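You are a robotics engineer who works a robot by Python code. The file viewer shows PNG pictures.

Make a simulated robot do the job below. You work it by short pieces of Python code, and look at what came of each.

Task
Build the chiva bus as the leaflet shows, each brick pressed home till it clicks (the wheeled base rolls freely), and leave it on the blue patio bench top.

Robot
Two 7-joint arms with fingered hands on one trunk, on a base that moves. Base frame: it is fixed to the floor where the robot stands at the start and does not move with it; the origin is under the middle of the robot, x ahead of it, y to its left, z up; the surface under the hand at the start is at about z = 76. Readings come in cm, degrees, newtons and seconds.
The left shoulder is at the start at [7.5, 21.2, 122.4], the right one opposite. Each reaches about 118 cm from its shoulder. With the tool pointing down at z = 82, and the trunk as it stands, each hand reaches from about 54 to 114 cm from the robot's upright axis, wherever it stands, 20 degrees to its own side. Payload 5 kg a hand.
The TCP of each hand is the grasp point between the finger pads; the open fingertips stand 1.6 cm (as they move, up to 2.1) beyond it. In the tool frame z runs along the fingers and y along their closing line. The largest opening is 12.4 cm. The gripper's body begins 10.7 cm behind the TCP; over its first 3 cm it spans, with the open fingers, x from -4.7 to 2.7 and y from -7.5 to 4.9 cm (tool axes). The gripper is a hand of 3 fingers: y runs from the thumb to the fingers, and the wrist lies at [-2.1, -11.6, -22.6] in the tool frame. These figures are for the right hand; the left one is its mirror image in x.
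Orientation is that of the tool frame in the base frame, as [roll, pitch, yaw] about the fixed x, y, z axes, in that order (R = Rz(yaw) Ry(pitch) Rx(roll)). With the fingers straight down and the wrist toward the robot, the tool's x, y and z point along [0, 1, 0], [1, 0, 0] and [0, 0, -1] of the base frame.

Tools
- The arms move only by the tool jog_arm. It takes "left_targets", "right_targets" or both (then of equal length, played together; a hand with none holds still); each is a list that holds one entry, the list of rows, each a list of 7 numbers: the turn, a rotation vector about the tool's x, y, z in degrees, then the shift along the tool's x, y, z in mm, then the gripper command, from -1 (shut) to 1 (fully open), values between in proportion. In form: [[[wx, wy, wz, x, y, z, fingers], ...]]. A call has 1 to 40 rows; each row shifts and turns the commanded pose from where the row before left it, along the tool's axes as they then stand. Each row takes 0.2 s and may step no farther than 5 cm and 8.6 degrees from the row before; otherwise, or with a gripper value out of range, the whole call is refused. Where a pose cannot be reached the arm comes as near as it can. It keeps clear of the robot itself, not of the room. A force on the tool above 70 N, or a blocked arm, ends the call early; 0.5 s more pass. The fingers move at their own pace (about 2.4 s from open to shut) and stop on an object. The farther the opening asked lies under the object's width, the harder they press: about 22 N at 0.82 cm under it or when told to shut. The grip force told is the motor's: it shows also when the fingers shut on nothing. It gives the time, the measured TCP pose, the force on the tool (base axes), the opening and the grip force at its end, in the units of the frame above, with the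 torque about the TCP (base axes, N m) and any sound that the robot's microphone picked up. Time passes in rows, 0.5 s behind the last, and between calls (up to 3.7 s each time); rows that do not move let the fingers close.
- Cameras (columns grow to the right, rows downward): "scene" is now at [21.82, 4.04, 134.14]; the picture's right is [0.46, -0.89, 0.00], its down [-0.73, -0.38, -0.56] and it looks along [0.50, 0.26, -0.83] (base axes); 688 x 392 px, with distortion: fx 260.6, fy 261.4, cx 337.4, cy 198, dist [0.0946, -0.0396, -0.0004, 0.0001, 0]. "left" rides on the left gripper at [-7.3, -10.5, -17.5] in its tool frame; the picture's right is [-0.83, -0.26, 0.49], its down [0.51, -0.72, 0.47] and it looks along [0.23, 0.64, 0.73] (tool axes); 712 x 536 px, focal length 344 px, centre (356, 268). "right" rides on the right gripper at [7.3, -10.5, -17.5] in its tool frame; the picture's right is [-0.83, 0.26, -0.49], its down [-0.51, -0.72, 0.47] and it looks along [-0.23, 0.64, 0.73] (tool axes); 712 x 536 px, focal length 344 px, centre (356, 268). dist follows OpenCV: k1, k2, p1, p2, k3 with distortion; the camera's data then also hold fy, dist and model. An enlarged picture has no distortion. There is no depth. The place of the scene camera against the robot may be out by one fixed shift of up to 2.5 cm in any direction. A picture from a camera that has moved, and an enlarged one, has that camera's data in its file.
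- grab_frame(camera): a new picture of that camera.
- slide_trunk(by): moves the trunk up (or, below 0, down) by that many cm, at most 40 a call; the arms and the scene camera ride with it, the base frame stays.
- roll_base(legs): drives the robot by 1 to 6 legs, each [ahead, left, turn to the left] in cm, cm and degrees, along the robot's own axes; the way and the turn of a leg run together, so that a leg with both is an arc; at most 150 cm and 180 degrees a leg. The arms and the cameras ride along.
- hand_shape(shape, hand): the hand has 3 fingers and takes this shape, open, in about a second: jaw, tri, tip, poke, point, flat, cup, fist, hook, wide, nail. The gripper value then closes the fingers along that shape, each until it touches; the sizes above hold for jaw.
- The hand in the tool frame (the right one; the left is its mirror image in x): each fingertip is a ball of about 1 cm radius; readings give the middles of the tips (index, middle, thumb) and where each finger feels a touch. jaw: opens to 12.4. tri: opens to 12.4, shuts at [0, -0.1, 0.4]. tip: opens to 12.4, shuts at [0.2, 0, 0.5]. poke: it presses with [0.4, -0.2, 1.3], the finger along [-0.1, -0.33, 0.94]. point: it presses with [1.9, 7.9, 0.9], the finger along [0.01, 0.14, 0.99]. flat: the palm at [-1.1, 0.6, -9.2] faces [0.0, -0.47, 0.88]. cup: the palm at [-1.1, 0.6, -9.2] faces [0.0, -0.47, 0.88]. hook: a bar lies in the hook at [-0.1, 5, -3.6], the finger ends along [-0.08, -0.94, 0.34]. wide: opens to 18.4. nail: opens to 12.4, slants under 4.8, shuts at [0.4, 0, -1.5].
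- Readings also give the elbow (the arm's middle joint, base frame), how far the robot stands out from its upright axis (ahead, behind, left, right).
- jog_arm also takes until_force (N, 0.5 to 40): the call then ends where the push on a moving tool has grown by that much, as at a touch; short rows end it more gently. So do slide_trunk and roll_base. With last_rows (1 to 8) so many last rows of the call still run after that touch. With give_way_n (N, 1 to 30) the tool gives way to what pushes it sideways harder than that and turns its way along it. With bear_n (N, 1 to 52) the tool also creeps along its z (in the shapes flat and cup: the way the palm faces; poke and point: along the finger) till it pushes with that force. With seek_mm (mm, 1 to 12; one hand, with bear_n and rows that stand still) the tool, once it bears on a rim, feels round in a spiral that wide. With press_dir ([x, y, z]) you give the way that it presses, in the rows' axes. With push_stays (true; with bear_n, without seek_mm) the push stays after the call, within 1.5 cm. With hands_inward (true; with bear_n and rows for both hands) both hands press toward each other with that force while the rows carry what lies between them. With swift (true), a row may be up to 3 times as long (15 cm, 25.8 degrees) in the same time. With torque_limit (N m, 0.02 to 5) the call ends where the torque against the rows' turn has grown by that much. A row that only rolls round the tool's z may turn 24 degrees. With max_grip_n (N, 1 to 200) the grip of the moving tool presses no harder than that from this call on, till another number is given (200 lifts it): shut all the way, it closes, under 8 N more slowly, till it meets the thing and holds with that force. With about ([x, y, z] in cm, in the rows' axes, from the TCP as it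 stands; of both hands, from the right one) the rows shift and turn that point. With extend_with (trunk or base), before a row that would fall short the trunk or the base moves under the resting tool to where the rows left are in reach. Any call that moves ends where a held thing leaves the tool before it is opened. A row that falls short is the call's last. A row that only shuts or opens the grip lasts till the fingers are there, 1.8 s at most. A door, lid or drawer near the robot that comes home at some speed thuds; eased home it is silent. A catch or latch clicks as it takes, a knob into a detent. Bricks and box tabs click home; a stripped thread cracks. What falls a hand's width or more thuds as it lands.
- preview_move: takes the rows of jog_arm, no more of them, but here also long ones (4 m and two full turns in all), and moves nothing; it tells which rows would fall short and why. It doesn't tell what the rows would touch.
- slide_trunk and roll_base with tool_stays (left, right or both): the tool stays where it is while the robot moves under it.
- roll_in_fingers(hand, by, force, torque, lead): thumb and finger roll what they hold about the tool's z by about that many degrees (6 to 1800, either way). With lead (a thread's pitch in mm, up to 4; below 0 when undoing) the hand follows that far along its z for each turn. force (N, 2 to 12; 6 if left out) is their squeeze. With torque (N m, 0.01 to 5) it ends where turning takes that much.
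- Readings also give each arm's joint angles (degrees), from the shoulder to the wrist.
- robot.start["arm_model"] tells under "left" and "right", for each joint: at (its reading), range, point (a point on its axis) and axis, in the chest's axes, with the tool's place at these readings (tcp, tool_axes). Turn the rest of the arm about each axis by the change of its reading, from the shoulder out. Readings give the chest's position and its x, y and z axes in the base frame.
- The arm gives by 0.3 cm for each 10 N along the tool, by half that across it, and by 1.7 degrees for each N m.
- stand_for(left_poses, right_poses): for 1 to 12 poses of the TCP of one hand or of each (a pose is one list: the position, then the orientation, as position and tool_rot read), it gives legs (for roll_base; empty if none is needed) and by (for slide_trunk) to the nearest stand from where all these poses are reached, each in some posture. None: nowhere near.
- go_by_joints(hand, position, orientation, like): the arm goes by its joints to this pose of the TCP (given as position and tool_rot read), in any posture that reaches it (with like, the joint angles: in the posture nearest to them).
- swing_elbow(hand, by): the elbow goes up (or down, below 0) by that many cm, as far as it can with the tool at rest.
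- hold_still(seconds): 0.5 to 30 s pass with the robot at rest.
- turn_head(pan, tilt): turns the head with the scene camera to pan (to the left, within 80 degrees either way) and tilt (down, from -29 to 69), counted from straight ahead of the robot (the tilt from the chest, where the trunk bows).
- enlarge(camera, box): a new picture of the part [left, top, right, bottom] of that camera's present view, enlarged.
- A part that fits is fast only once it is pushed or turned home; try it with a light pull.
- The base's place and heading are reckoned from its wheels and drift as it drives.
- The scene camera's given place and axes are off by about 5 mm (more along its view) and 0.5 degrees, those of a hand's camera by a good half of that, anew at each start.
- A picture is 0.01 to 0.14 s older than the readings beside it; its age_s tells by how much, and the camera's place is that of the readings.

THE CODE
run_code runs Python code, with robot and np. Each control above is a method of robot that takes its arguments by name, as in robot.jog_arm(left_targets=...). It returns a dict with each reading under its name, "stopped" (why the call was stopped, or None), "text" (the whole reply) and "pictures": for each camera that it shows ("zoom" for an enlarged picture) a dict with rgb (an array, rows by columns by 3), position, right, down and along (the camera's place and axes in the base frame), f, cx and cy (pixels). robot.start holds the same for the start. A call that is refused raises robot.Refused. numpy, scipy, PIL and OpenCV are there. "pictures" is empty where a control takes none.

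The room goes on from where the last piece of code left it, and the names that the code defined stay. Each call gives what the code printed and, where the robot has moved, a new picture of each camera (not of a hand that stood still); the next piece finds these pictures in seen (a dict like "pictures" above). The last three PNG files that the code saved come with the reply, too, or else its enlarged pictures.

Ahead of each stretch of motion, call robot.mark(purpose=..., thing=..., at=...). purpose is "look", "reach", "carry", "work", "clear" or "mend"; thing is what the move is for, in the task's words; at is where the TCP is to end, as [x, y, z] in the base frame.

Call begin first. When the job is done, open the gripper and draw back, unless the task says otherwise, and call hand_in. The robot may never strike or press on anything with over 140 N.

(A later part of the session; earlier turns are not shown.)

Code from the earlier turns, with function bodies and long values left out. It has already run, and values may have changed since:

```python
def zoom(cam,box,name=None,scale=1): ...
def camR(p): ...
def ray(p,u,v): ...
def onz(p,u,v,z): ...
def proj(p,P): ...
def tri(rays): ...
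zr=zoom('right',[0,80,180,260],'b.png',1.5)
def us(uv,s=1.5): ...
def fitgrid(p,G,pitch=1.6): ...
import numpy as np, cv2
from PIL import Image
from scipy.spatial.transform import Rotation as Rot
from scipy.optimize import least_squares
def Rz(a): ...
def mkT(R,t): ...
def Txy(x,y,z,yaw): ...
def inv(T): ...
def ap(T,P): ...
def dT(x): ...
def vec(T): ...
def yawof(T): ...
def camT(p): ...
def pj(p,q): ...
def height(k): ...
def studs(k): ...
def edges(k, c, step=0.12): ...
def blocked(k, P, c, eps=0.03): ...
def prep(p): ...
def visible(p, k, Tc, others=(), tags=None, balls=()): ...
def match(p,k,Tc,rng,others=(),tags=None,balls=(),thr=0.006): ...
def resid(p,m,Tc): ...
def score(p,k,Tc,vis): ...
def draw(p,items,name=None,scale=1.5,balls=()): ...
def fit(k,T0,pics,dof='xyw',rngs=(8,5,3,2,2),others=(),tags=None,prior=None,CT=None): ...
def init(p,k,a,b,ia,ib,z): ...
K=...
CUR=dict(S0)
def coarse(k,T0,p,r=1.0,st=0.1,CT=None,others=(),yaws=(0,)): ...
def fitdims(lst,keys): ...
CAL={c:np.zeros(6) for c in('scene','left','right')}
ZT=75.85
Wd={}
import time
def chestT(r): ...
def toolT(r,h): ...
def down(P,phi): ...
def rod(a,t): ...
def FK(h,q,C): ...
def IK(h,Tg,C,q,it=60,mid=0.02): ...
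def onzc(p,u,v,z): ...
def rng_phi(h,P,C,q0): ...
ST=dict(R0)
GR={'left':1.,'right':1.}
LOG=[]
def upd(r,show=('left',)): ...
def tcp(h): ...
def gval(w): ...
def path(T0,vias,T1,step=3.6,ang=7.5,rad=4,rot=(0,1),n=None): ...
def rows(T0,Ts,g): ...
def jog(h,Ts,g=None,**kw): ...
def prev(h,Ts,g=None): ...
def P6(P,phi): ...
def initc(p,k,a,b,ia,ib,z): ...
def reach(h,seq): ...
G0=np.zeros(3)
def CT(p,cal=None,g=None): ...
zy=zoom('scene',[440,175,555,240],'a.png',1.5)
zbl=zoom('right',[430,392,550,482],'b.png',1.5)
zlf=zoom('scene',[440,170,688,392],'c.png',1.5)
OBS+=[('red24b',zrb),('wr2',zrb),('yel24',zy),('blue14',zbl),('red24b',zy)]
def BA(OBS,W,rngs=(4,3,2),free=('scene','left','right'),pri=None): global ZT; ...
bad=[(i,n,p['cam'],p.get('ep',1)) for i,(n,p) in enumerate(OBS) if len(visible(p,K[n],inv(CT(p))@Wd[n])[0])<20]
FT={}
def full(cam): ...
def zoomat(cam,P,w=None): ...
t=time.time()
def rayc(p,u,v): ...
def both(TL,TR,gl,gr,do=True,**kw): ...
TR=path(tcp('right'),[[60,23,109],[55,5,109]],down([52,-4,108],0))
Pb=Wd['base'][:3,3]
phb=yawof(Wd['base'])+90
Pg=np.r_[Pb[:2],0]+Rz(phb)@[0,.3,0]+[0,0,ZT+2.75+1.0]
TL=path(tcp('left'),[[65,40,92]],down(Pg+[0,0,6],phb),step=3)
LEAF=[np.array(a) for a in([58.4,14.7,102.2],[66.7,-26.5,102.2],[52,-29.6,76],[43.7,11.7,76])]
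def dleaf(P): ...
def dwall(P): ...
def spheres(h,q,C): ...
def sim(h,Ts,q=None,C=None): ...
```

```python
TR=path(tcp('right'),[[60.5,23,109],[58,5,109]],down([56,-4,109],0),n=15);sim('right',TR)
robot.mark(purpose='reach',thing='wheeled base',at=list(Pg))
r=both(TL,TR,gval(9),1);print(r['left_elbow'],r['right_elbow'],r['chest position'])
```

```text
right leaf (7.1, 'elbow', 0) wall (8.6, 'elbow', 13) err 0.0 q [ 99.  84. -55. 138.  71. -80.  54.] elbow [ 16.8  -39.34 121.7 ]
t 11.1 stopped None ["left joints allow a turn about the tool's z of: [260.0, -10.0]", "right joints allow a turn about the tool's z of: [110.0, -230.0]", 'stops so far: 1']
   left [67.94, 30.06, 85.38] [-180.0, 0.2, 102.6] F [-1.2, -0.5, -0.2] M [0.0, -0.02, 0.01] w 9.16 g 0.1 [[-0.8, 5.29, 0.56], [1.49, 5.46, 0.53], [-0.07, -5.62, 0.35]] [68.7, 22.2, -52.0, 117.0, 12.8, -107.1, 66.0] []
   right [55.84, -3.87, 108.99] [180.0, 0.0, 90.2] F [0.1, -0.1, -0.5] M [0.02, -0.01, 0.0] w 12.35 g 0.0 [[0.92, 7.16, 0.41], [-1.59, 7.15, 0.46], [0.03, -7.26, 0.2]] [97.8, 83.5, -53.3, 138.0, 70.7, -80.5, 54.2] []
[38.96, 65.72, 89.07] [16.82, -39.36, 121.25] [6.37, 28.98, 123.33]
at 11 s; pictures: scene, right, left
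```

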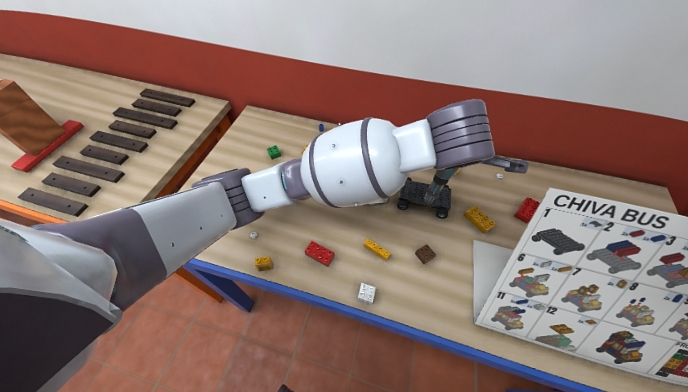

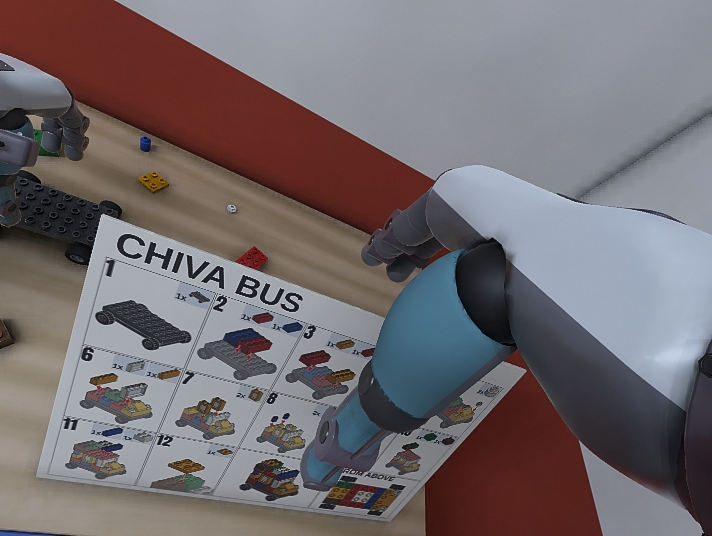

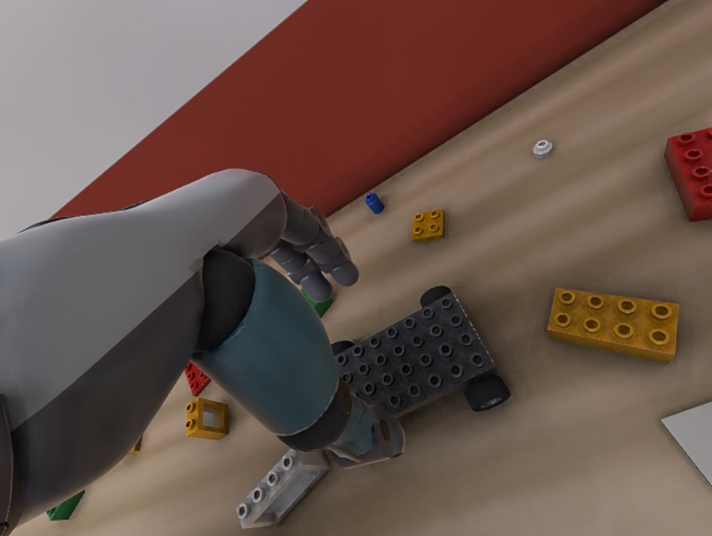

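```python
robot.mark(purpose='reach',thing='wheeled base',at=list(Pg))
r=upd(robot.swing_elbow(hand='left',by=16));print(r['left_elbow'])
for n,P,w in(('base',ap(Wd['base'],[2.5,0,1]),190),('yel24',Wd['yel24'][:3,3],170),('yplate',Wd['yplate'][:3,3],None),('wr2',Wd['wr2'][:3,3],None),('cyl2',Wd['cyl2'][:3,3],None)):
    z=zoomat('left',P,w);OBS.append((n,z))
    tg=(0,3,4) if n=='base' else None
    T=fit(K[n],coarse(K[n],Wd[n],z,.6,CT=CT),[z],'xyzw',CT=CT,tags=tg);print(n,vec(T[0])-vec(Wd[n]),T[1:])
    if n=='base':draw(z,[(K[n],inv(CT(z))@T[0])],'a.png')
BA(OBS,Wd);print(vec(Wd['base']))
```

```text
t 12.9 stopped None ['stops so far: 1']
   left [67.92, 30.05, 85.4] [179.9, 0.3, 102.7] F [-0.6, 0.2, 0.5] M [0.01, 0.0, 0.02] w 9.16 g 0.0 [[-0.8, 5.29, 0.56], [1.49, 5.46, 0.53], [-0.07, -5.62, 0.35]] [94.1, 32.2, -81.3, 117.0, 32.5, -96.7, 91.0] []
[46.83, 72.68, 105.11]
base [-0.13 -0.23 -0.09  0.    0.    0.06] (1107, 0.2929715555324494)
yel24 [-0.13 -0.22 -0.05  0.    0.    0.1 ] (512, 0.5902628479138312)
yplate [-0.07 -0.16 -0.21  0.    0.    0.06] (295, 0.35384301691103953)
wr2 [-1.57  0.15  1.32  0.    0.   -0.01] (88, 0.5665372296811046)
cyl2 [-0.53 -0.3   0.25  0.    0.    0.  ] (103, 0.6510944060270494)
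ZT 75.97 [-0.32  0.22 -0.  ] {'scene': array([ 2.37,  0.17, -1.4 ,  0.33,  0.01, -0.31]), 'left': array([ 0.52, -1.16,  0.18, -0.18, -0.29, -0.23]), 'right': array([ 1.12, -0.19,  0.14, -0.01, -0.25,  0.07])}
[('red24a', 's0', 0.13), ('white', 's0', 0.15), ('ywin1', 's0', 0.23), ('wr1', 's0', 0.14), ('yel14', 's0', 0.17), ('brown', 's0', 0.42), ('blue24', 's0', 0.21), ('green1', 's0', 0.23), ('slope', 's0', 0.16), ('cyl1', 's0', 0.16), ('roof', 's0', 0.14), ('ywin2', 's0', 0.2), ('wwin', 's0', 0.23), ('green2', 's0', 0.28), ('yplate', 's0', 0.46), ('cyl2', 's0', 0.28), ('base', 's0', 0.12), ('blue24', 'l0', 0.18), ('roof', 'l0', 0.17), ('wwin', 'l0', 0.23), ('green2', 'l0', 0.26), ('base', 'l0', 0.15), ('yplate', 'l0', 0.2), ('slope', 'l0', 0.18), ('ywin2', 'l0', 0.2), ('cyl1', 'l0', 0.28), ('cyl2', 'l0', 0.37), ('green2', 'r0', 0.38), ('yplate', 'r0', 0.71), ('cyl2', 'r0', 0.46), ('base', 'r0', 0.34), ('red24b', 'r0', 0.23), ('wr2', 'r0', 0.53), ('yel24', 's1', 0.27), ('blue14', 'r1', 0.17), ('red24b', 's1', 0.29), ('roof', 's1', 0.15), ('wwin', 's1', 0.25), ('green1', 's1', 0.16), ('green2', 's1', 0.29), ('base', 's1', 0.08), ('slope', 's1', 0.25), ('ywin1', 's1', 0.21), ('ywin2', 's1', 0.52), ('blue24', 's1', 0.32), ('red24a', 's1', 0.13), ('white', 's1', 0.19), ('yel14', 's1', 0.17), ('brown', 's1', 0.23), ('wr1', 's1', 0.3), ('wr2', 's1', 0.23), ('green2', 'r1', 0.32), ('yplate', 'r1', 0.34), ('base', 'r1', 0.12), ('roof', 'r1', 0.24), ('wwin', 'r1', 0.27), ('brown', 'r1', 0.32), ('yel14', 'r1', 0.58), ('ywin2', 'r1', 0.4), ('blue24', 'l1', 0.2), ('roof', 'l1', 0.1), ('base', 'l1', 0.19), ('wwin', 'l1', 0.19), ('base', 'l1', 0.24), ('yel24', 'l1', 0.32), ('yplate', 'l1', 0.75), ('wr2', 'l1', 0.29), ('cyl2', 'l1', 0.43)]
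[ 68.94  29.07  78.2    0.     0.   -76.94]
at 13 s; pictures: scene, a.png
```

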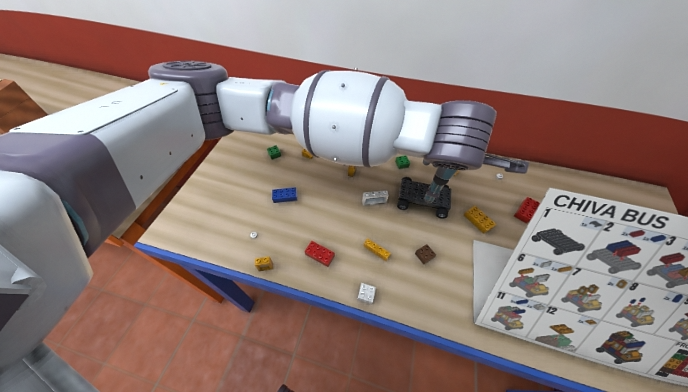

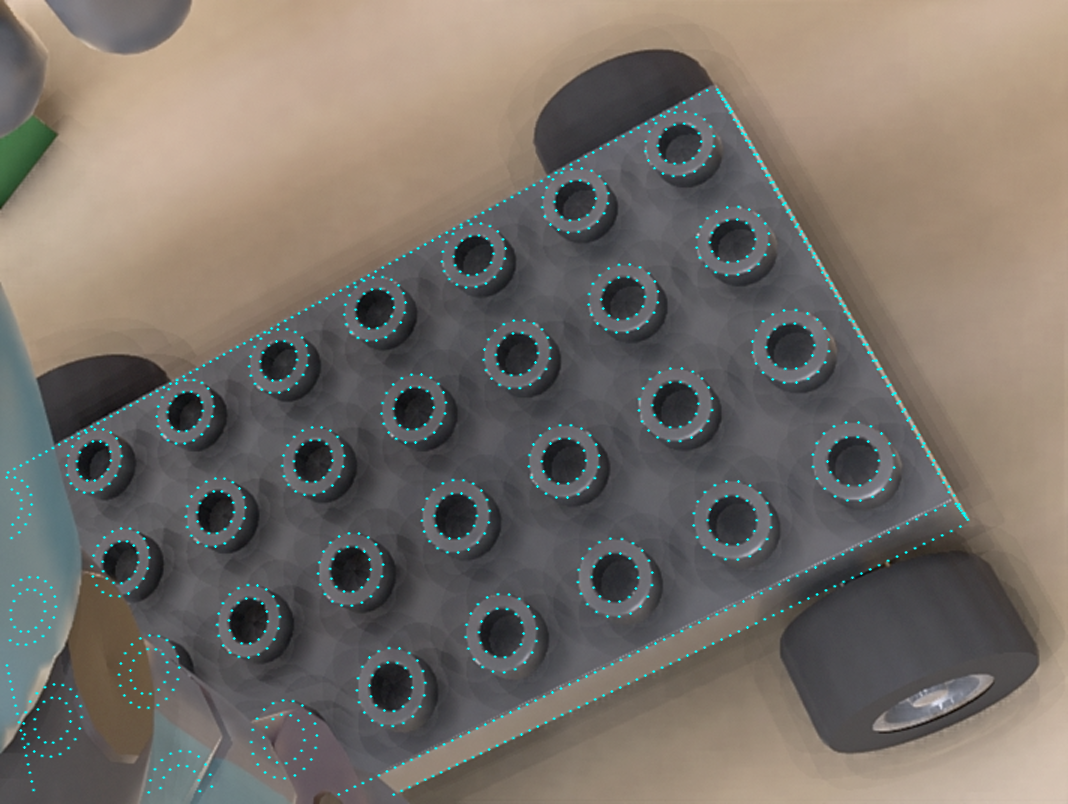

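```python
def meas(p,k,Tc,tags=None,others=(),balls=(),rngs=(4,3,2),pri=(1,1,1,3,3,3)):
    # returns part->camera pose and sqrt information (perturbation in the part's frame)
    y=np.zeros(6);pri=np.array(pri,float)
    for rng in rngs:
        m=match(p,k,Tc@dT(y),rng,others,tags,balls)
        r=least_squares(lambda y:np.r_[resid(p,m,Tc@dT(y)),y/pri],y,loss='soft_l1',f_scale=max(.4,rng/5));y=r.x
    T=Tc@dT(y);r0=resid(p,m,T);N=len(r0)
    if N<8: return dict(Tc=Tc,S=np.zeros((6,6)),N=N,e=9)
    J=np.array([(resid(p,m,T@dT(np.eye(6)[i]*1e-3))-r0)/1e-3 for i in range(6)]).T/np.sqrt(1+(r0/.7)**2)[:,None]
    sg=(.35 if k[0] not in 'rq' else .8)*np.sqrt(max(N,25)/25);w,V=np.linalg.eigh(J.T@J/sg**2)
    return dict(Tc=T,S=(V*np.sqrt(np.maximum(w,0))).T,N=N,e=float(np.median(abs(r0))))
def mres(m,Tc): return m['S']@vec(inv(m['Tc'])@Tc)
DB=[]
def gkey(p): return (p['cam'],tuple(np.round(p['position'],2)),tuple(np.round(p['along'],3)))
def addobs(n,p,T=None,cz=.6,key=None,**kw):
    T=Wd[n] if T is None else T;tg=(0,3,4) if n=='base' else None
    if cz:T=coarse(K[n],T,p,cz,.1,CT=CT)
    m=meas(p,K[n],inv(CT(p))@T,tags=tg,rngs=(6,4,2,2),**kw);m.update(n=key or n,cam=p['cam'],ep=p.get('ep',1),C=camT(p),g=gkey(p));DB.append(m);return m
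t=time.time()
for n,p in OBS: addobs(n,p,cz=.4)
print(time.time()-t)
from scipy.sparse import lil_matrix
EPS={}
def BA2(verbose=True):
    global ZT
    names=sorted({m['n'] for m in DB});gs=sorted({m['g'] for m in DB});cams=['scene','left','right']
    ni={n:23+3*i for i,n in enumerate(names)};o=23+3*len(names);gi={g:o+6*i for i,g in enumerate(gs)}
    x=np.concatenate([CAL[c] for c in cams]+[G0,[ZT,2.24]]+[[Wd[n][0,3],Wd[n][1,3],yawof(Wd[n])] for n in names]+[EPS.get(g,np.zeros(6)) for g in gs]);x0=x.copy()
    pr=np.full(len(x),1e3);mu=x.copy();pr[:18]=[2,2,2,.5,.5,.5]+[.25,.25,.35,.3,.3,.3]*2;mu[:18]=0;pr[o:]=[.07,.07,.07,.07,.07,.07]*len(gs);mu[o:]=0
    def one(m,x):
        c=cams.index(m['cam'])*6;C=m['C']@dT(x[gi[m['g']]:][:6])@dT(x[c:c+6])
        if m['ep']==0:C=Txy(60+x[18],40+x[19],0,x[20])@Txy(-60,-40,0,0)@C
        a=x[ni[m['n']]:];return mres(m,inv(C)@Txy(a[0],a[1],x[21]+(x[22] if m['n'].startswith('base') else 0),a[2]))
    for it in range(4):
        A=np.diag(1/pr**2);b=(mu-x)/pr**2;E=[]
        for m in DB:
            c=cams.index(m['cam'])*6;ix=np.r_[c:c+6,18:23,ni[m['n']]:ni[m['n']]+3,gi[m['g']]:gi[m['g']]+6];r=one(m,x);J=[]
            for i in ix: y=x.copy();y[i]+=1e-3;J.append((one(m,y)-r)/1e-3)
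            J=np.array(J).T;w=1/np.sqrt(1+r@r/16);A[np.ix_(ix,ix)]+=w*J.T@J;b[ix]-=w*J.T@r;E.append(np.linalg.norm(r))
        x=x+np.linalg.solve(A,b)
    sd=np.sqrt(np.diag(np.linalg.inv(A)))
    for i,c in enumerate(cams):CAL[c]=x[6*i:6*i+6]
    G0[:]=x[18:21];ZT=x[21]
    for n in names:a=x[ni[n]:];Wd[n]=Txy(a[0],a[1],ZT+(x[22] if n.startswith('base') else 0),a[2])
    for g in gs:EPS[g]=x[gi[g]:][:6]
    if verbose:print('ZT',round(ZT,2),round(sd[21],2),'bh',round(x[22],2),G0,CAL,'sd left',sd[6:12],'\nbig',[(m['n'],m['cam'],round(e,1)) for m,e in zip(DB,E) if e>5],'\neps',[(g[0][0],EPS[g]) for g in gs[-12:]])
BA2();print(vec(Wd['base']))
z=zoomat('left',ap(tcp('left'),[0,2,0]),240);Ci=inv(CT(z));im=Image.fromarray(z['rgb']).resize((1068,804));from PIL import ImageDraw;d=ImageDraw.Draw(im)
for t_ in ST['left_fingertips']:
    q=ap(Ci@tcp('left'),t_);u,v=(pj(z,q[None])[0]+.5)*1.5-.5;rr=z['f']*1.5/q[2];d.ellipse([u-rr,v-rr,u+rr,v+rr],outline='yellow')
im.save('a.png')
```

```text
3.234604597091675
ZT 75.61 0.22 bh 2.24 [-0.32  0.22  0.03] {'scene': array([ 1.21,  0.41, -1.29,  0.24,  0.04, -0.11]), 'left': array([-0.01, -0.09,  0.3 , -0.08, -0.16, -0.03]), 'right': array([ 0.01,  0.  , -0.13, -0.15, -0.29,  0.24])} sd left [0.18 0.17 0.23 0.06 0.06 0.08] 
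big [('slope', 'scene', np.float64(7.5)), ('wwin', 'scene', np.float64(5.8)), ('green2', 'scene', np.float64(7.0)), ('slope', 'left', np.float64(8.3)), ('yplate', 'right', np.float64(5.2)), ('cyl2', 'right', np.float64(5.5)), ('slope', 'scene', np.float64(6.1)), ('ywin2', 'scene', np.float64(8.9)), ('white', 'scene', np.float64(9.7)), ('wwin', 'right', np.float64(5.5)), ('yel14', 'right', np.float64(7.7)), ('yel24', 'left', np.float64(5.6)), ('wr2', 'left', np.float64(6.3)), ('cyl2', 'left', np.float64(5.5))] 
eps [('l', array([ 0.02,  0.01, -0.02, -0.01,  0.01, -0.05])), ('l', array([ 0.02, -0.03,  0.01, -0.03,  0.03,  0.03])), ('l', array([-0.04,  0.01,  0.02,  0.03, -0.05,  0.02])), ('r', array([-0.08, -0.02,  0.06,  0.02, -0.03, -0.03])), ('r', array([-0.01,  0.02,  0.01, -0.06,  0.01, -0.04])), ('r', array([ 0.09,  0.  , -0.07,  0.03,  0.01,  0.09])), ('s', array([ 0.  ,  0.05, -0.02,  0.01,  0.01,  0.01])), ('s', array([ 0.  , -0.05,  0.02, -0.  , -0.01, -0.01]))]
[ 68.25  29.95  77.85   0.     0.   -77.2 ]
at 13 s; pictures: a.png
```

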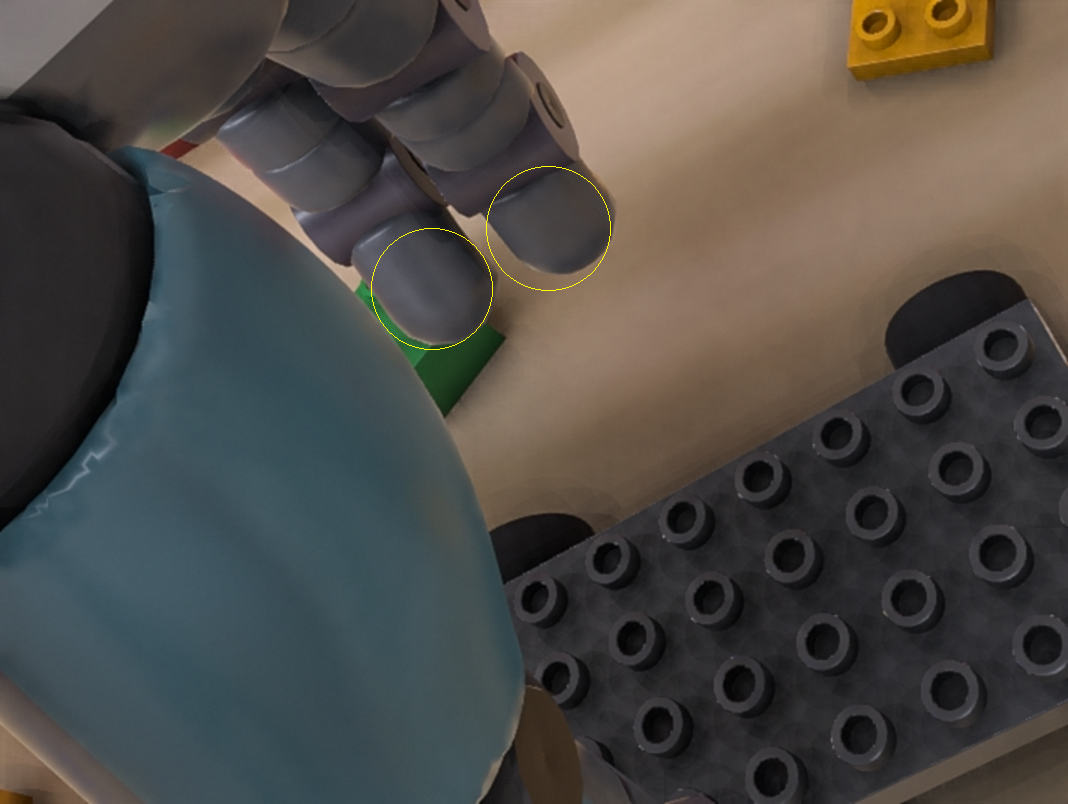

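```python
Pb=Wd['base'][:3,3];phb=yawof(Wd['base'])+90
Pg=np.r_[Pb[:2],0]+Rz(phb)@[.05,-.1,0]+[0,0,ZT+2.75+.45]
Ts=path(tcp('left'),[],down(Pg,phb),step=2);sim('left',Ts)
robot.mark(purpose='reach',thing='wheeled base',at=list(Pg))
r=jog('left',Ts+[Ts[-1]],[GR['left']]*len(Ts)+[-1]);print(r['text'])
```

```text
left leaf (2.8, 'cam', 1) wall (19.1, 'hand', 4) err 0.0 q [ 91.  32. -86. 113.  28. -92.  93.] elbow [ 46.02  72.38 103.25]
t 16.0 stopped None ["left joints allow a turn about the tool's z of: [250.0, -80.0]", 'stops so far: 1']
   left [68.35, 29.9, 78.84] [-180.0, 0.3, 103.1] F [0.1, 0.3, 1.3] M [0.01, 0.01, -0.02] w 5.84 g 21.5 [[-0.84, 3.59, 0.58], [1.56, 3.68, 0.5], [-0.07, -4.38, 0.26]] [90.3, 31.6, -84.1, 113.1, 27.5, -92.4, 92.0] [('left_touch', [[-0.71, 2.86, 0.5], [1.61, 2.91, 0.49], [0.03, -3.41, 0.23]])]
time: 16.0
left_position: [68.35, 29.9, 78.84]
left_tool_rot: [-180.0, 0.3, 103.1]
left_force: [0.1, 0.3, 1.3]
left_torque: [0.01, 0.01, -0.02]
left_gripper_width: 5.84
left_grip_force: 21.5
left_shape: jaw
left_fingertips: [[-0.84, 3.59, 0.58], [1.56, 3.68, 0.5], [-0.07, -4.38, 0.26]]
left_touch: [[-0.71, 2.86, 0.5], [1.61, 2.91, 0.49], [0.03, -3.41, 0.23]]
left_joint angles: [90.3, 31.6, -84.1, 113.1, 27.5, -92.4, 92.0]
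left_elbow: [45.93, 72.46, 102.36]
right_position: [55.83, -3.89, 108.98]
right_tool_rot: [180.0, 0.0, 90.2]
right_force: [-0.4, 0.2, -0.1]
right_torque: [0.0, -0.02, -0.04]
right_gripper_width: 12.35
right_grip_force: 0.1
right_shape: jaw
right_fingertips: [[0.92, 7.16, 0.41], [-1.59, 7.15, 0.46], [0.03, -7.26, 0.2]]
right_joint angles: [97.9, 83.5, -53.2, 138.0, 70.7, -80.6, 54.2]
right_elbow: [17.04, -39.15, 121.2]
left joints allow a turn about the tool's z of: [250.0, -80.0]
trunk travel left (down, up): [-41.8, 14.6]
robot x, y, heading: [0.35, 28.86, 0.2]
stands out: [75.7, 26.5, 50.8, 76.8]
chest position: [6.34, 29.07, 123.16]
chest axes: [[0.8789, 0.0033, -0.4771], [-0.0037, 1.0, 0.0], [0.4771, 0.0018, 0.8789]]
head pan, tilt: [27.6, 55.8]
stops so far: 1
at 16 s; pictures: scene, left
```

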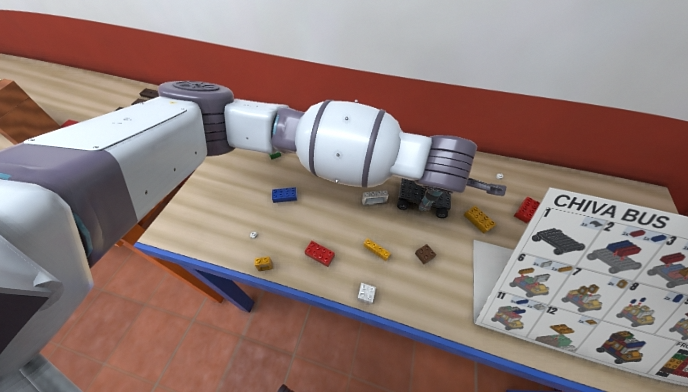

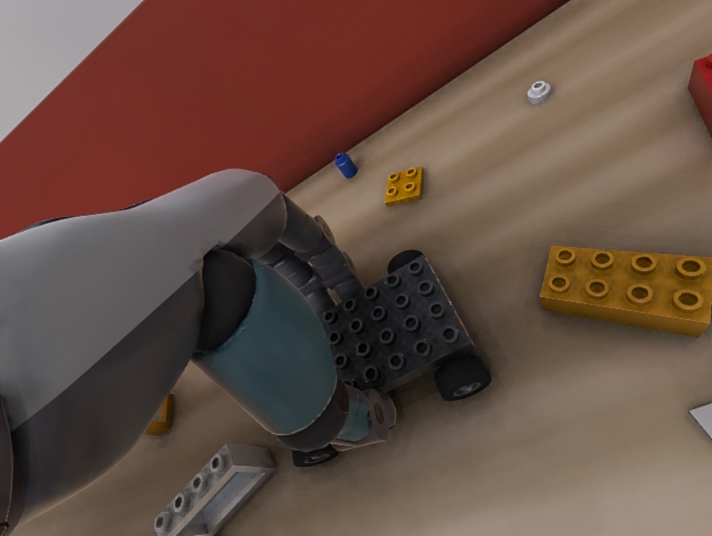

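```python
def thumbballs(p):
    # rough occluders of the left hand, in the camera frame
    Tc=inv(CT(p))@tcp('left');th=np.array(ST['left_fingertips'][2]);B=[(th,1.05)]
    return [(ap(Tc,c),r) for c,r in B]
z=zoomat('left',ap(Wd['base'],[2.5,0,1]),190)
T=coarse(K['base'],Wd['base'],z,.5,CT=CT);m=meas(z,K['base'],inv(CT(z))@T,tags=(0,3,4));Hb=inv(tcp('left'))@CT(z)@m['Tc']
print(m['N'],m['e'],vec(CT(z)@m['Tc']),'in tool',ap(Hb,[[0,0,.5],[0,3.17,.5],[0,-3.17,.5]]))
Tgoal=Txy(53.6,50,Wd['base'][2,3],-145);T0=tcp('left');Tnow=CT(z)@m['Tc'];Tnow=Txy(*Tnow[:3,3],yawof(Tnow));Tgoal[2,3]=Tnow[2,3]
T1=Tgoal@inv(Tnow)@T0
Ts=path(T0,[T0[:3,3]+[0,.5,7.5],T1[:3,3]+[0,0,7.5]],T1@Txy(0,0,-.15,0),rad=3.5,rot=(.1,.85),step=3)
sim('left',Ts);prev('left',Ts);print(len(Ts),T1[:3,3])
```

```text
814 0.3761332333785505 [ 68.23  30.02  77.82   0.21  -0.04 -77.12] in tool [[ 0.14 -0.09  0.52]
 [ 0.13  3.08  0.51]
 [ 0.15 -3.26  0.53]]
left leaf (3.1, 'cam', 1) wall (19.0, 'hand', 0) err 0.0 q [ 90.  73. -89. 128.  64. -39.   5.] elbow [ 23.52  94.89 113.93]
every row is in reach
left fingertips at the last pose, as now bent (base frame): [[54.9, 46.5, 78.7], [57.0, 47.8, 78.7], [51.1, 53.4, 78.9]]
15 [53.54 49.85 78.84]
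at 16 s; pictures: scene, 237_zoom.png
```

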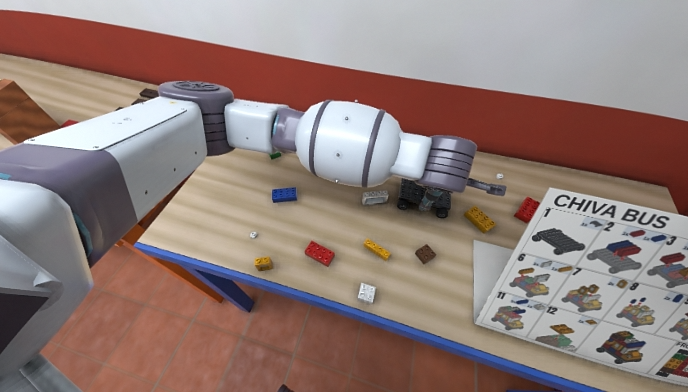

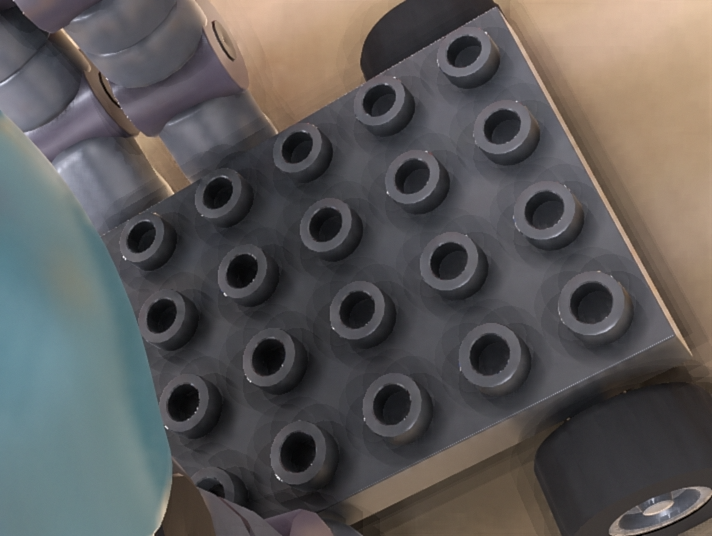

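```python
Ts=path(T0,[T0[:3,3]+[0,.5,7.5],T1[:3,3]+[0,0,7.5]],T1@Txy(0,0,-.05,0),rad=3,rot=(.1,.8),step=2.6)
robot.mark(purpose='carry',thing='wheeled base',at=list(T1[:3,3]))
r=jog('left',Ts);print(r['left_elbow'])
```

```text
t 19.9 stopped None ["left joints allow a turn about the tool's z of: [200.0, -140.0]", 'stops so far: 1']
   left [53.54, 49.92, 79.02] [-179.5, 0.2, 35.2] F [0.0, -0.2, -1.4] M [0.0, 0.02, 0.01] w 5.53 g 21.8 [[-0.88, 3.47, 0.44], [1.62, 3.59, 0.52], [0.08, -4.32, 0.39]] [93.1, 72.7, -91.3, 128.3, 64.4, -38.6, 5.7] [('left_touch', [[-0.93, 2.85, 0.46], [1.52, 2.81, 0.5], [-0.02, -3.44, 0.32]])]
[23.94, 95.06, 114.21]
at 20 s; pictures: scene, left
```

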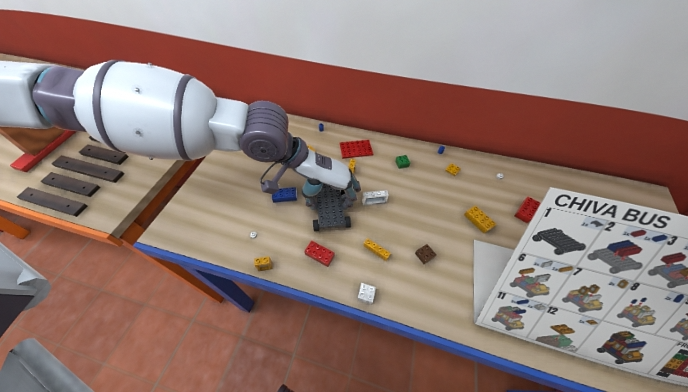

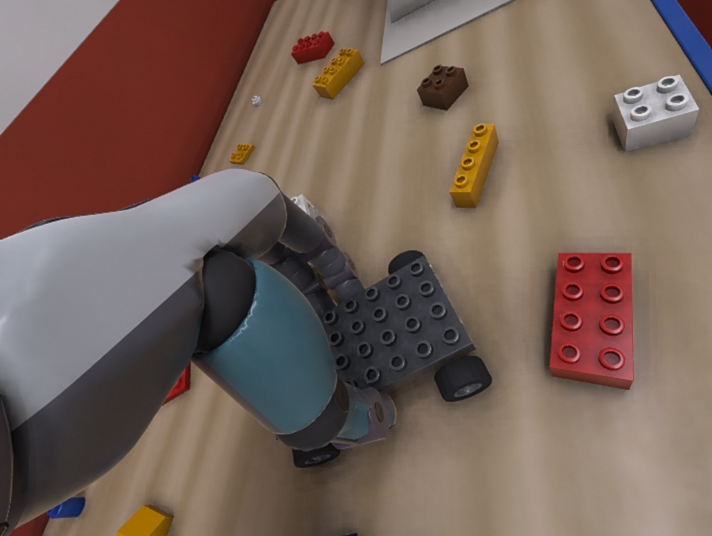

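```python
PALM=np.array([(0,238),(130,205),(195,170),(255,165),(282,182),(290,215),(275,250),(305,285),(330,325),(343,365),(345,385),(350,425),(315,455),(280,442),(195,360),(100,480),(0,536)],float)
def handmask(z,extra=()):
    if z['cam']!='left':return
    fl=full('left');s=z['f']/fl['f'];H,W_=z['rgb'].shape[:2];M=np.zeros((H,W_),np.uint8)
    cv=lambda P:((np.array(P,float)-[fl['cx'],fl['cy']])*s+[z['cx'],z['cy']])
    cv2.fillPoly(M,[np.round(cv(PALM)).astype(np.int32)],1)
    q=ap(inv(CT(z))@tcp('left'),ST['left_fingertips'][2]);c=pj(z,q[None])[0];r=z['f']/q[2]*1.15
    pts=np.vstack([c+r*np.c_[np.cos(np.arange(12)*.524),np.sin(np.arange(12)*.524)],cv([(343,370),(300,445)])])
    cv2.fillConvexPoly(M,cv2.convexHull(np.round(pts).astype(np.int32)),1)
    for e in extra: cv2.fillPoly(M,[np.round(e).astype(np.int32)],1)
    z['mask']=M>0
def sizepx(cam,n,P):
    fl=full(cam);d=np.linalg.norm(P-fl['position']);k=K[n];return max(fl['rgb'].shape[1]/6+1,fl['f']/d*(np.hypot(k[1],k[2])*1.6+2.5)*1.5)
def look(names,cam='left'):
    for n in names:
        P=Wd[n][:3,3]+[0,0,1];z=zoomat(cam,P,sizepx(cam,n,P));handmask(z);m=addobs(n,z,cz=.4)
        print(n,cam,m['N'],round(m['e'],2),(vec(CT(z)@m['Tc'])-vec(Wd[n])))
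look(['red24a','yel14','white','brown','yel24']);BA2()
Tr=Wd['red24b'];ph=yawof(Tr)-90
Pg=Tr[:3,3]+Rz(ph)@[.25,-.4,0]+[0,0,1.55+.5]
T0=tcp('left');Ts=path(T0,[T0[:3,3]+[0,0,9],[76,24,88]],down(Pg+[0,0,5],ph),rad=6,rot=(.1,.8));q=sim('left',Ts);prev('left',Ts+[down(Pg,ph)]);sim('left',[down(Pg,ph)],q);print(Pg,ph)
```

```text
red24a left 484 0.48 [ 0.09 -0.24  0.06 -0.08 -0.41  0.09]
yel14 left 369 0.2 [ 0.18 -0.4  -0.14 -0.13 -0.75 -0.23]
white left 316 0.6 [ 0.09 -0.23  0.03 -0.18 -0.06  0.02]
brown left 314 0.51 [ 0.24 -0.55 -0.18 -0.35 -0.29 -0.04]
yel24 left 497 0.47 [ 0.34 -0.54 -0.14 -0.29 -0.15 -0.44]
ZT 75.64 0.21 bh 2.24 [-0.31  0.2   0.04] {'scene': array([ 1.3 ,  0.54, -1.44,  0.25,  0.04, -0.13]), 'left': array([ 0.14, -0.08,  0.15, -0.08, -0.17, -0.05]), 'right': array([ 0.13,  0.14, -0.2 , -0.14, -0.3 ,  0.22])} sd left [0.12 0.12 0.17 0.06 0.06 0.08] 
big [('slope', 'scene', np.float64(7.4)), ('wwin', 'scene', np.float64(5.8)), ('green2', 'scene', np.float64(7.0)), ('slope', 'left', np.float64(8.3)), ('yplate', 'right', np.float64(5.0)), ('cyl2', 'right', np.float64(5.5)), ('slope', 'scene', np.float64(6.1)), ('ywin2', 'scene', np.float64(8.9)), ('white', 'scene', np.float64(10.2)), ('wwin', 'right', np.float64(5.7)), ('yel14', 'right', np.float64(8.2)), ('yel24', 'left', np.float64(5.9)), ('wr2', 'left', np.float64(6.4)), ('cyl2', 'left', np.float64(5.6)), ('yel14', 'left', np.float64(9.1)), ('brown', 'left', np.float64(10.4)), ('yel24', 'left', np.float64(6.3))] 
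eps [('l', array([0.02, 0.04, 0.01, 0.02, 0.01, 0.03])), ('l', array([ 0.03, -0.01, -0.02, -0.02,  0.  , -0.06])), ('l', array([ 0.02, -0.04,  0.01, -0.04,  0.02,  0.03])), ('l', array([-0.05,  0.01,  0.02,  0.03, -0.04,  0.01])), ('r', array([-0.08, -0.02,  0.05,  0.01, -0.03, -0.03])), ('r', array([-0.  ,  0.02,  0.01, -0.06,  0.  , -0.04])), ('r', array([ 0.09,  0.01, -0.07,  0.04,  0.01,  0.09])), ('s', array([-0.01,  0.05, -0.03,  0.01,  0.01,  0.01])), ('s', array([ 0.01, -0.05,  0.02, -0.  , -0.01, -0.02]))]
left leaf (11.0, 'cam', 18) wall (5.2, 'fore', 13) err 0.0 q [100.   5. -79.  63.  98. -65. -54.] elbow [ 53.67  51.21 107.16]
every row is in reach
left fingertips at the last pose, as now bent (base frame): [[74.4, 2.4, 77.3], [76.8, 1.7, 77.3], [77.1, 9.8, 77.4]]
left leaf (12.2, 'cam', 0) wall (7.3, 'fore', 0) err 0.0 q [ 97.   4. -80.  60.  97. -63. -58.] elbow [ 52.79  50.26 104.67]
[76.22  5.67 77.69] -103.6542247213264
at 20 s; pictures: scene, 245_zoom.png, 246_zoom.png, 247_zoom.png
```

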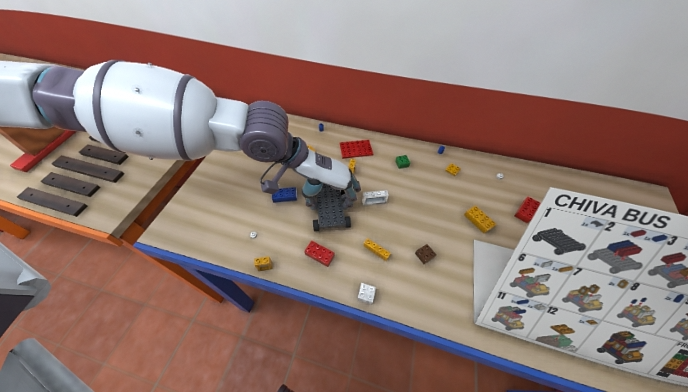

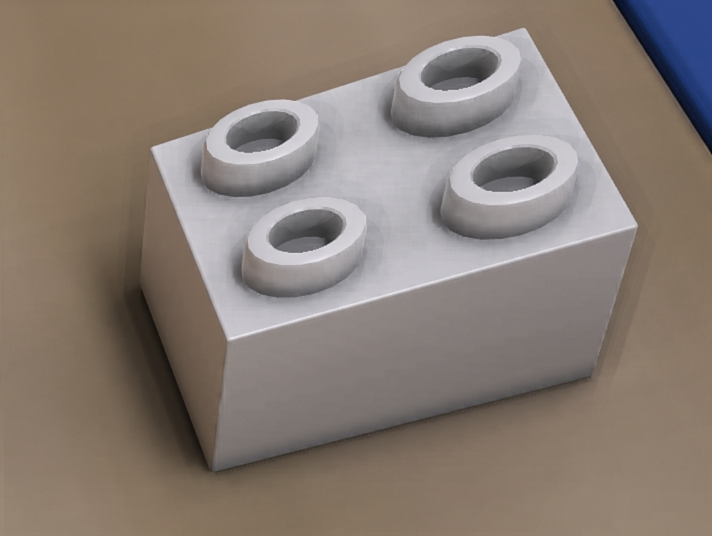

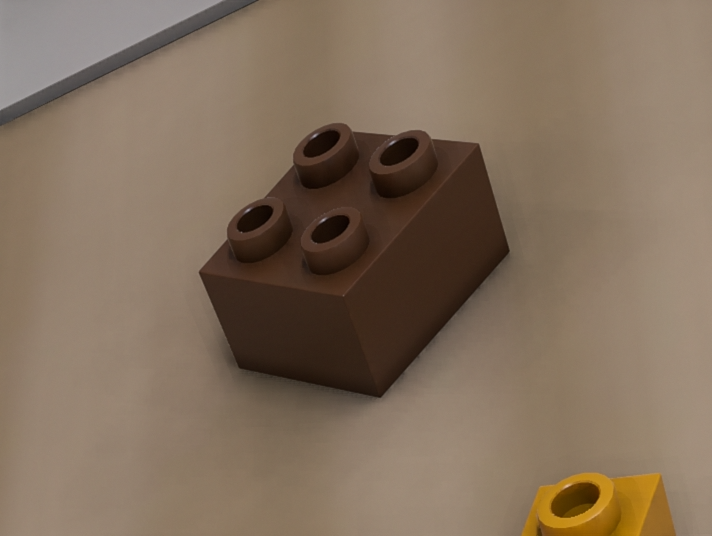

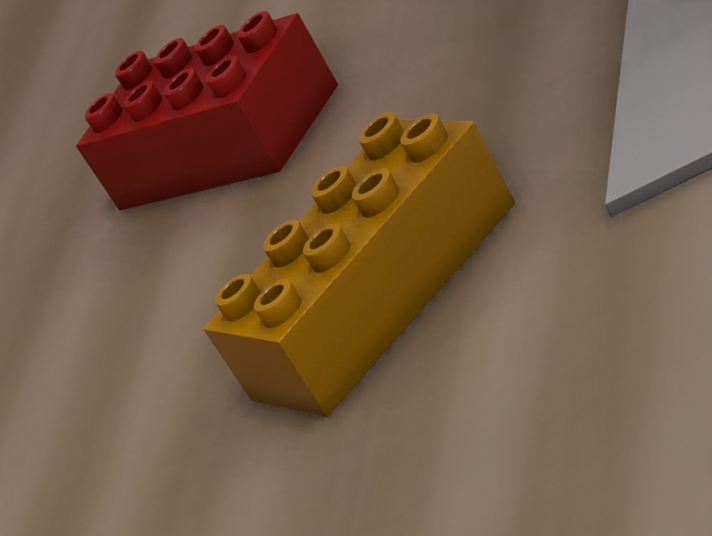

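```python
T0=tcp('left');Td=T0.copy();Td[2,3]-=.17
robot.mark(purpose='clear',thing='wheeled base',at=list(Td[:3,3]))
r=jog('left',[Td,Td],[-1,gval(8.4)])
Wd['bus']=Txy(53.6,50,ZT+2.24,-145)
Tr=Wd['red24b'];ph=yawof(Tr)-90
Pg=Tr[:3,3]+Rz(ph)@[.25,-.4,0]+[0,0,1.55+.5]
T0=tcp('left');Ts=path(T0,[T0[:3,3]+[0,0,8],[72,20,87]],down(Pg+[0,0,4.5],ph),rad=5,rot=(.12,.85));q=sim('left',Ts)
robot.mark(purpose='reach',thing='red 2x4 brick',at=list(Pg))
g=np.interp(np.arange(len(Ts)),[4,9],[gval(8.4),gval(5.6)])
r=jog('left',Ts,g);print(r['left_elbow'])
look(['red24b'])
```

```text
t 21.4 stopped None ["left joints allow a turn about the tool's z of: [200.0, -140.0]", 'stops so far: 1']
   left [53.5, 49.88, 78.99] [-179.5, 0.2, 35.2] F [-0.8, 0.4, 0.1] M [-0.01, 0.01, -0.04] w 8.33 g 0.3 [[-0.91, 5.17, 0.44], [1.52, 5.09, 0.5], [-0.02, -5.4, 0.48]] [92.9, 72.6, -91.3, 128.2, 64.1, -38.5, 5.8] []
left leaf (11.0, 'cam', 16) wall (7.3, 'fore', 17) err 0.0 q [ 99.   5. -79.  63.  98. -65. -55.] elbow [ 53.6   51.13 106.95]
t 25.4 stopped None ["left joints allow a turn about the tool's z of: [50.0, -140.0]", 'stops so far: 1']
   left [76.16, 5.6, 82.21] [-179.9, 0.4, -13.8] F [0.2, -0.7, -0.1] M [0.0, 0.02, 0.02] w 5.6 g 0.0 [[-0.86, 3.72, 0.54], [1.45, 3.82, 0.46], [0.04, -3.86, 0.44]] [101.5, 5.1, -84.0, 62.2, 103.1, -62.7, -55.6] []
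[54.48, 50.92, 109.06]
red24b left 387 0.17 [ 0.06 -0.06 -0.02 -0.51 -0.1  -0.03]
at 25 s; pictures: scene, left, 253_zoom.png
```

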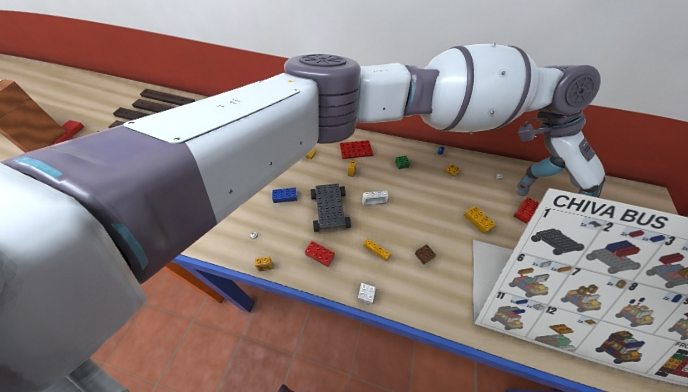

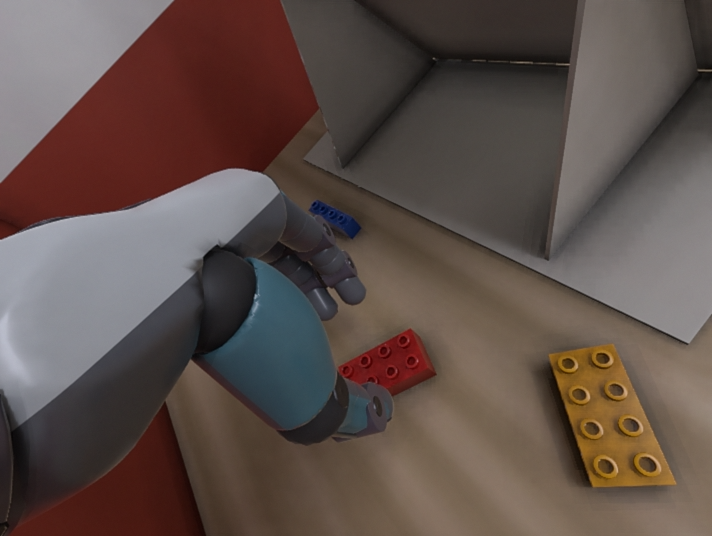

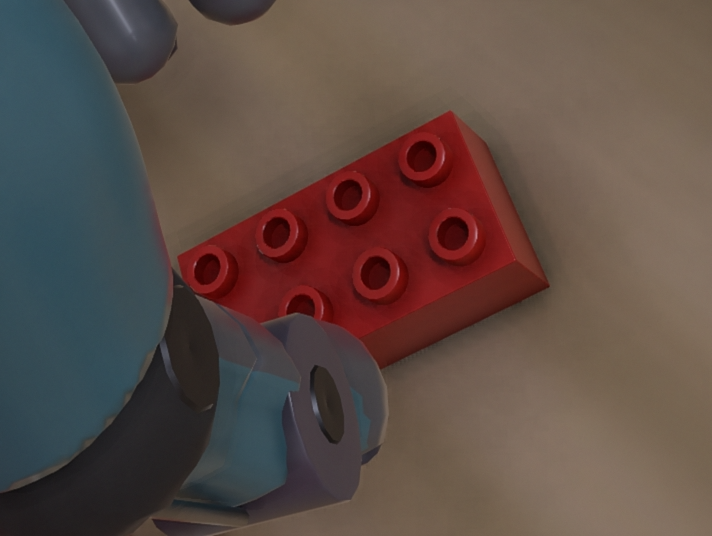

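```python
K['bus']=K['base'];K['base2']=K['base']
Wd['base2']=Wd['bus'].copy()
zz=zoomat('scene',Wd['bus'][:3,3]+[0,0,1]);T=coarse(K['base'],Wd['bus'],zz,.6,CT=CT)
m=meas(zz,K['base'],inv(CT(zz))@T,tags=(0,3,4));m.update(n='base2',cam='scene',ep=1,C=camT(zz),g=gkey(zz));DB.append(m)
look(['yel24','blue14']);look(['red24a','yel14','blue24'],'scene');BA2(False);print(vec(Wd['base2']),ZT,CAL)
Wd['bus']=Wd['base2'].copy()
def graspT(n,ph,hc,x=.25,y=-.1,tz=.48):
    return down(Wd[n][:3,3]+Rz(ph)@[-y,-x,0]+[0,0,hc+tz],ph)
Tg=graspT('red24b',yawof(Wd['red24b'])-90,1.55)
robot.mark(purpose='reach',thing='red 2x4 brick',at=list(Tg[:3,3]))
Ts=path(tcp('left'),[],Tg,step=2)
r=jog('left',Ts+[Ts[-1]],[GR['left']]*len(Ts)+[-1]);print(Tg[:3,3])
def held(n,T0,cz=.4,show='a.png',w=None,**kw):
    z=zoomat('left',T0[:3,3]+[0,0,height(K[n])],w or sizepx('left',n,T0[:3,3]));handmask(z)
    T=coarse(K[n],T0,z,cz,CT=CT) if cz else T0;m=meas(z,K[n],inv(CT(z))@T,rngs=(8,5,3,2),**kw);T=CT(z)@m['Tc'];H=inv(tcp('left'))@T
    sd=np.sqrt(np.diag(np.linalg.inv(m['S'].T@m['S']+np.eye(6)*1e-3)))
    print(n,'N',m['N'],'e',round(m['e'],2),'world',T[:3,3],'rpy',Rot.from_matrix(T[:3,:3]).as_euler('xyz',degrees=True),'in tool',H[:3,3],'sd',sd)
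    if show:draw(z,[(K[n],m['Tc'])],show)
    return H
H=held('red24b',Wd['red24b'])
```

```text
yel24 left 527 0.34 [ 0.07 -0.01  0.08  0.22 -0.41  0.08]
blue14 left 343 0.31 [ 0.07 -0.23 -0.15 -0.18 -0.26  0.08]
red24a scene 553 0.15 [-0.03 -0.   -0.    0.46 -0.25  0.04]
yel14 scene 373 0.12 [ 0.04  0.01 -0.13  1.16 -0.4   0.18]
blue24 scene 534 0.18 [ 0.03  0.07 -0.1   1.03 -0.18  0.16]
[  53.37   50.18   77.89   -0.     -0.   -145.  ] 75.6481753087144 {'scene': array([ 1.34,  0.5 , -1.45,  0.22,  0.02, -0.15]), 'left': array([ 0.16, -0.09,  0.15, -0.07, -0.18, -0.07]), 'right': array([ 0.16,  0.15, -0.19, -0.13, -0.31,  0.21])}
t 27.3 stopped None ["left joints allow a turn about the tool's z of: [50.0, -200.0]", 'stops so far: 1']
   left [76.51, 5.76, 77.65] [-179.9, -0.5, -13.8] F [0.6, 0.3, 1.1] M [0.06, 0.04, 0.0] w 4.3 g 0.1 [[-0.91, 2.89, 0.46], [1.49, 3.02, 0.53], [-0.03, -3.28, 0.36]] [99.1, 4.3, -85.3, 59.4, 102.8, -60.2, -59.0] [('left_touch', [None, None, [-0.54, -3.82, 1.75]])]
[76.4   5.76 77.68]
red24b N 334 e 0.22 world [76.53  5.59 75.66] rpy [ -0.77  -0.27 -13.71] in tool [0.04 0.17 1.99] sd [0.01 0.01 0.02 0.14 0.13 0.09]
at 27 s; pictures: scene, left, a.png
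```

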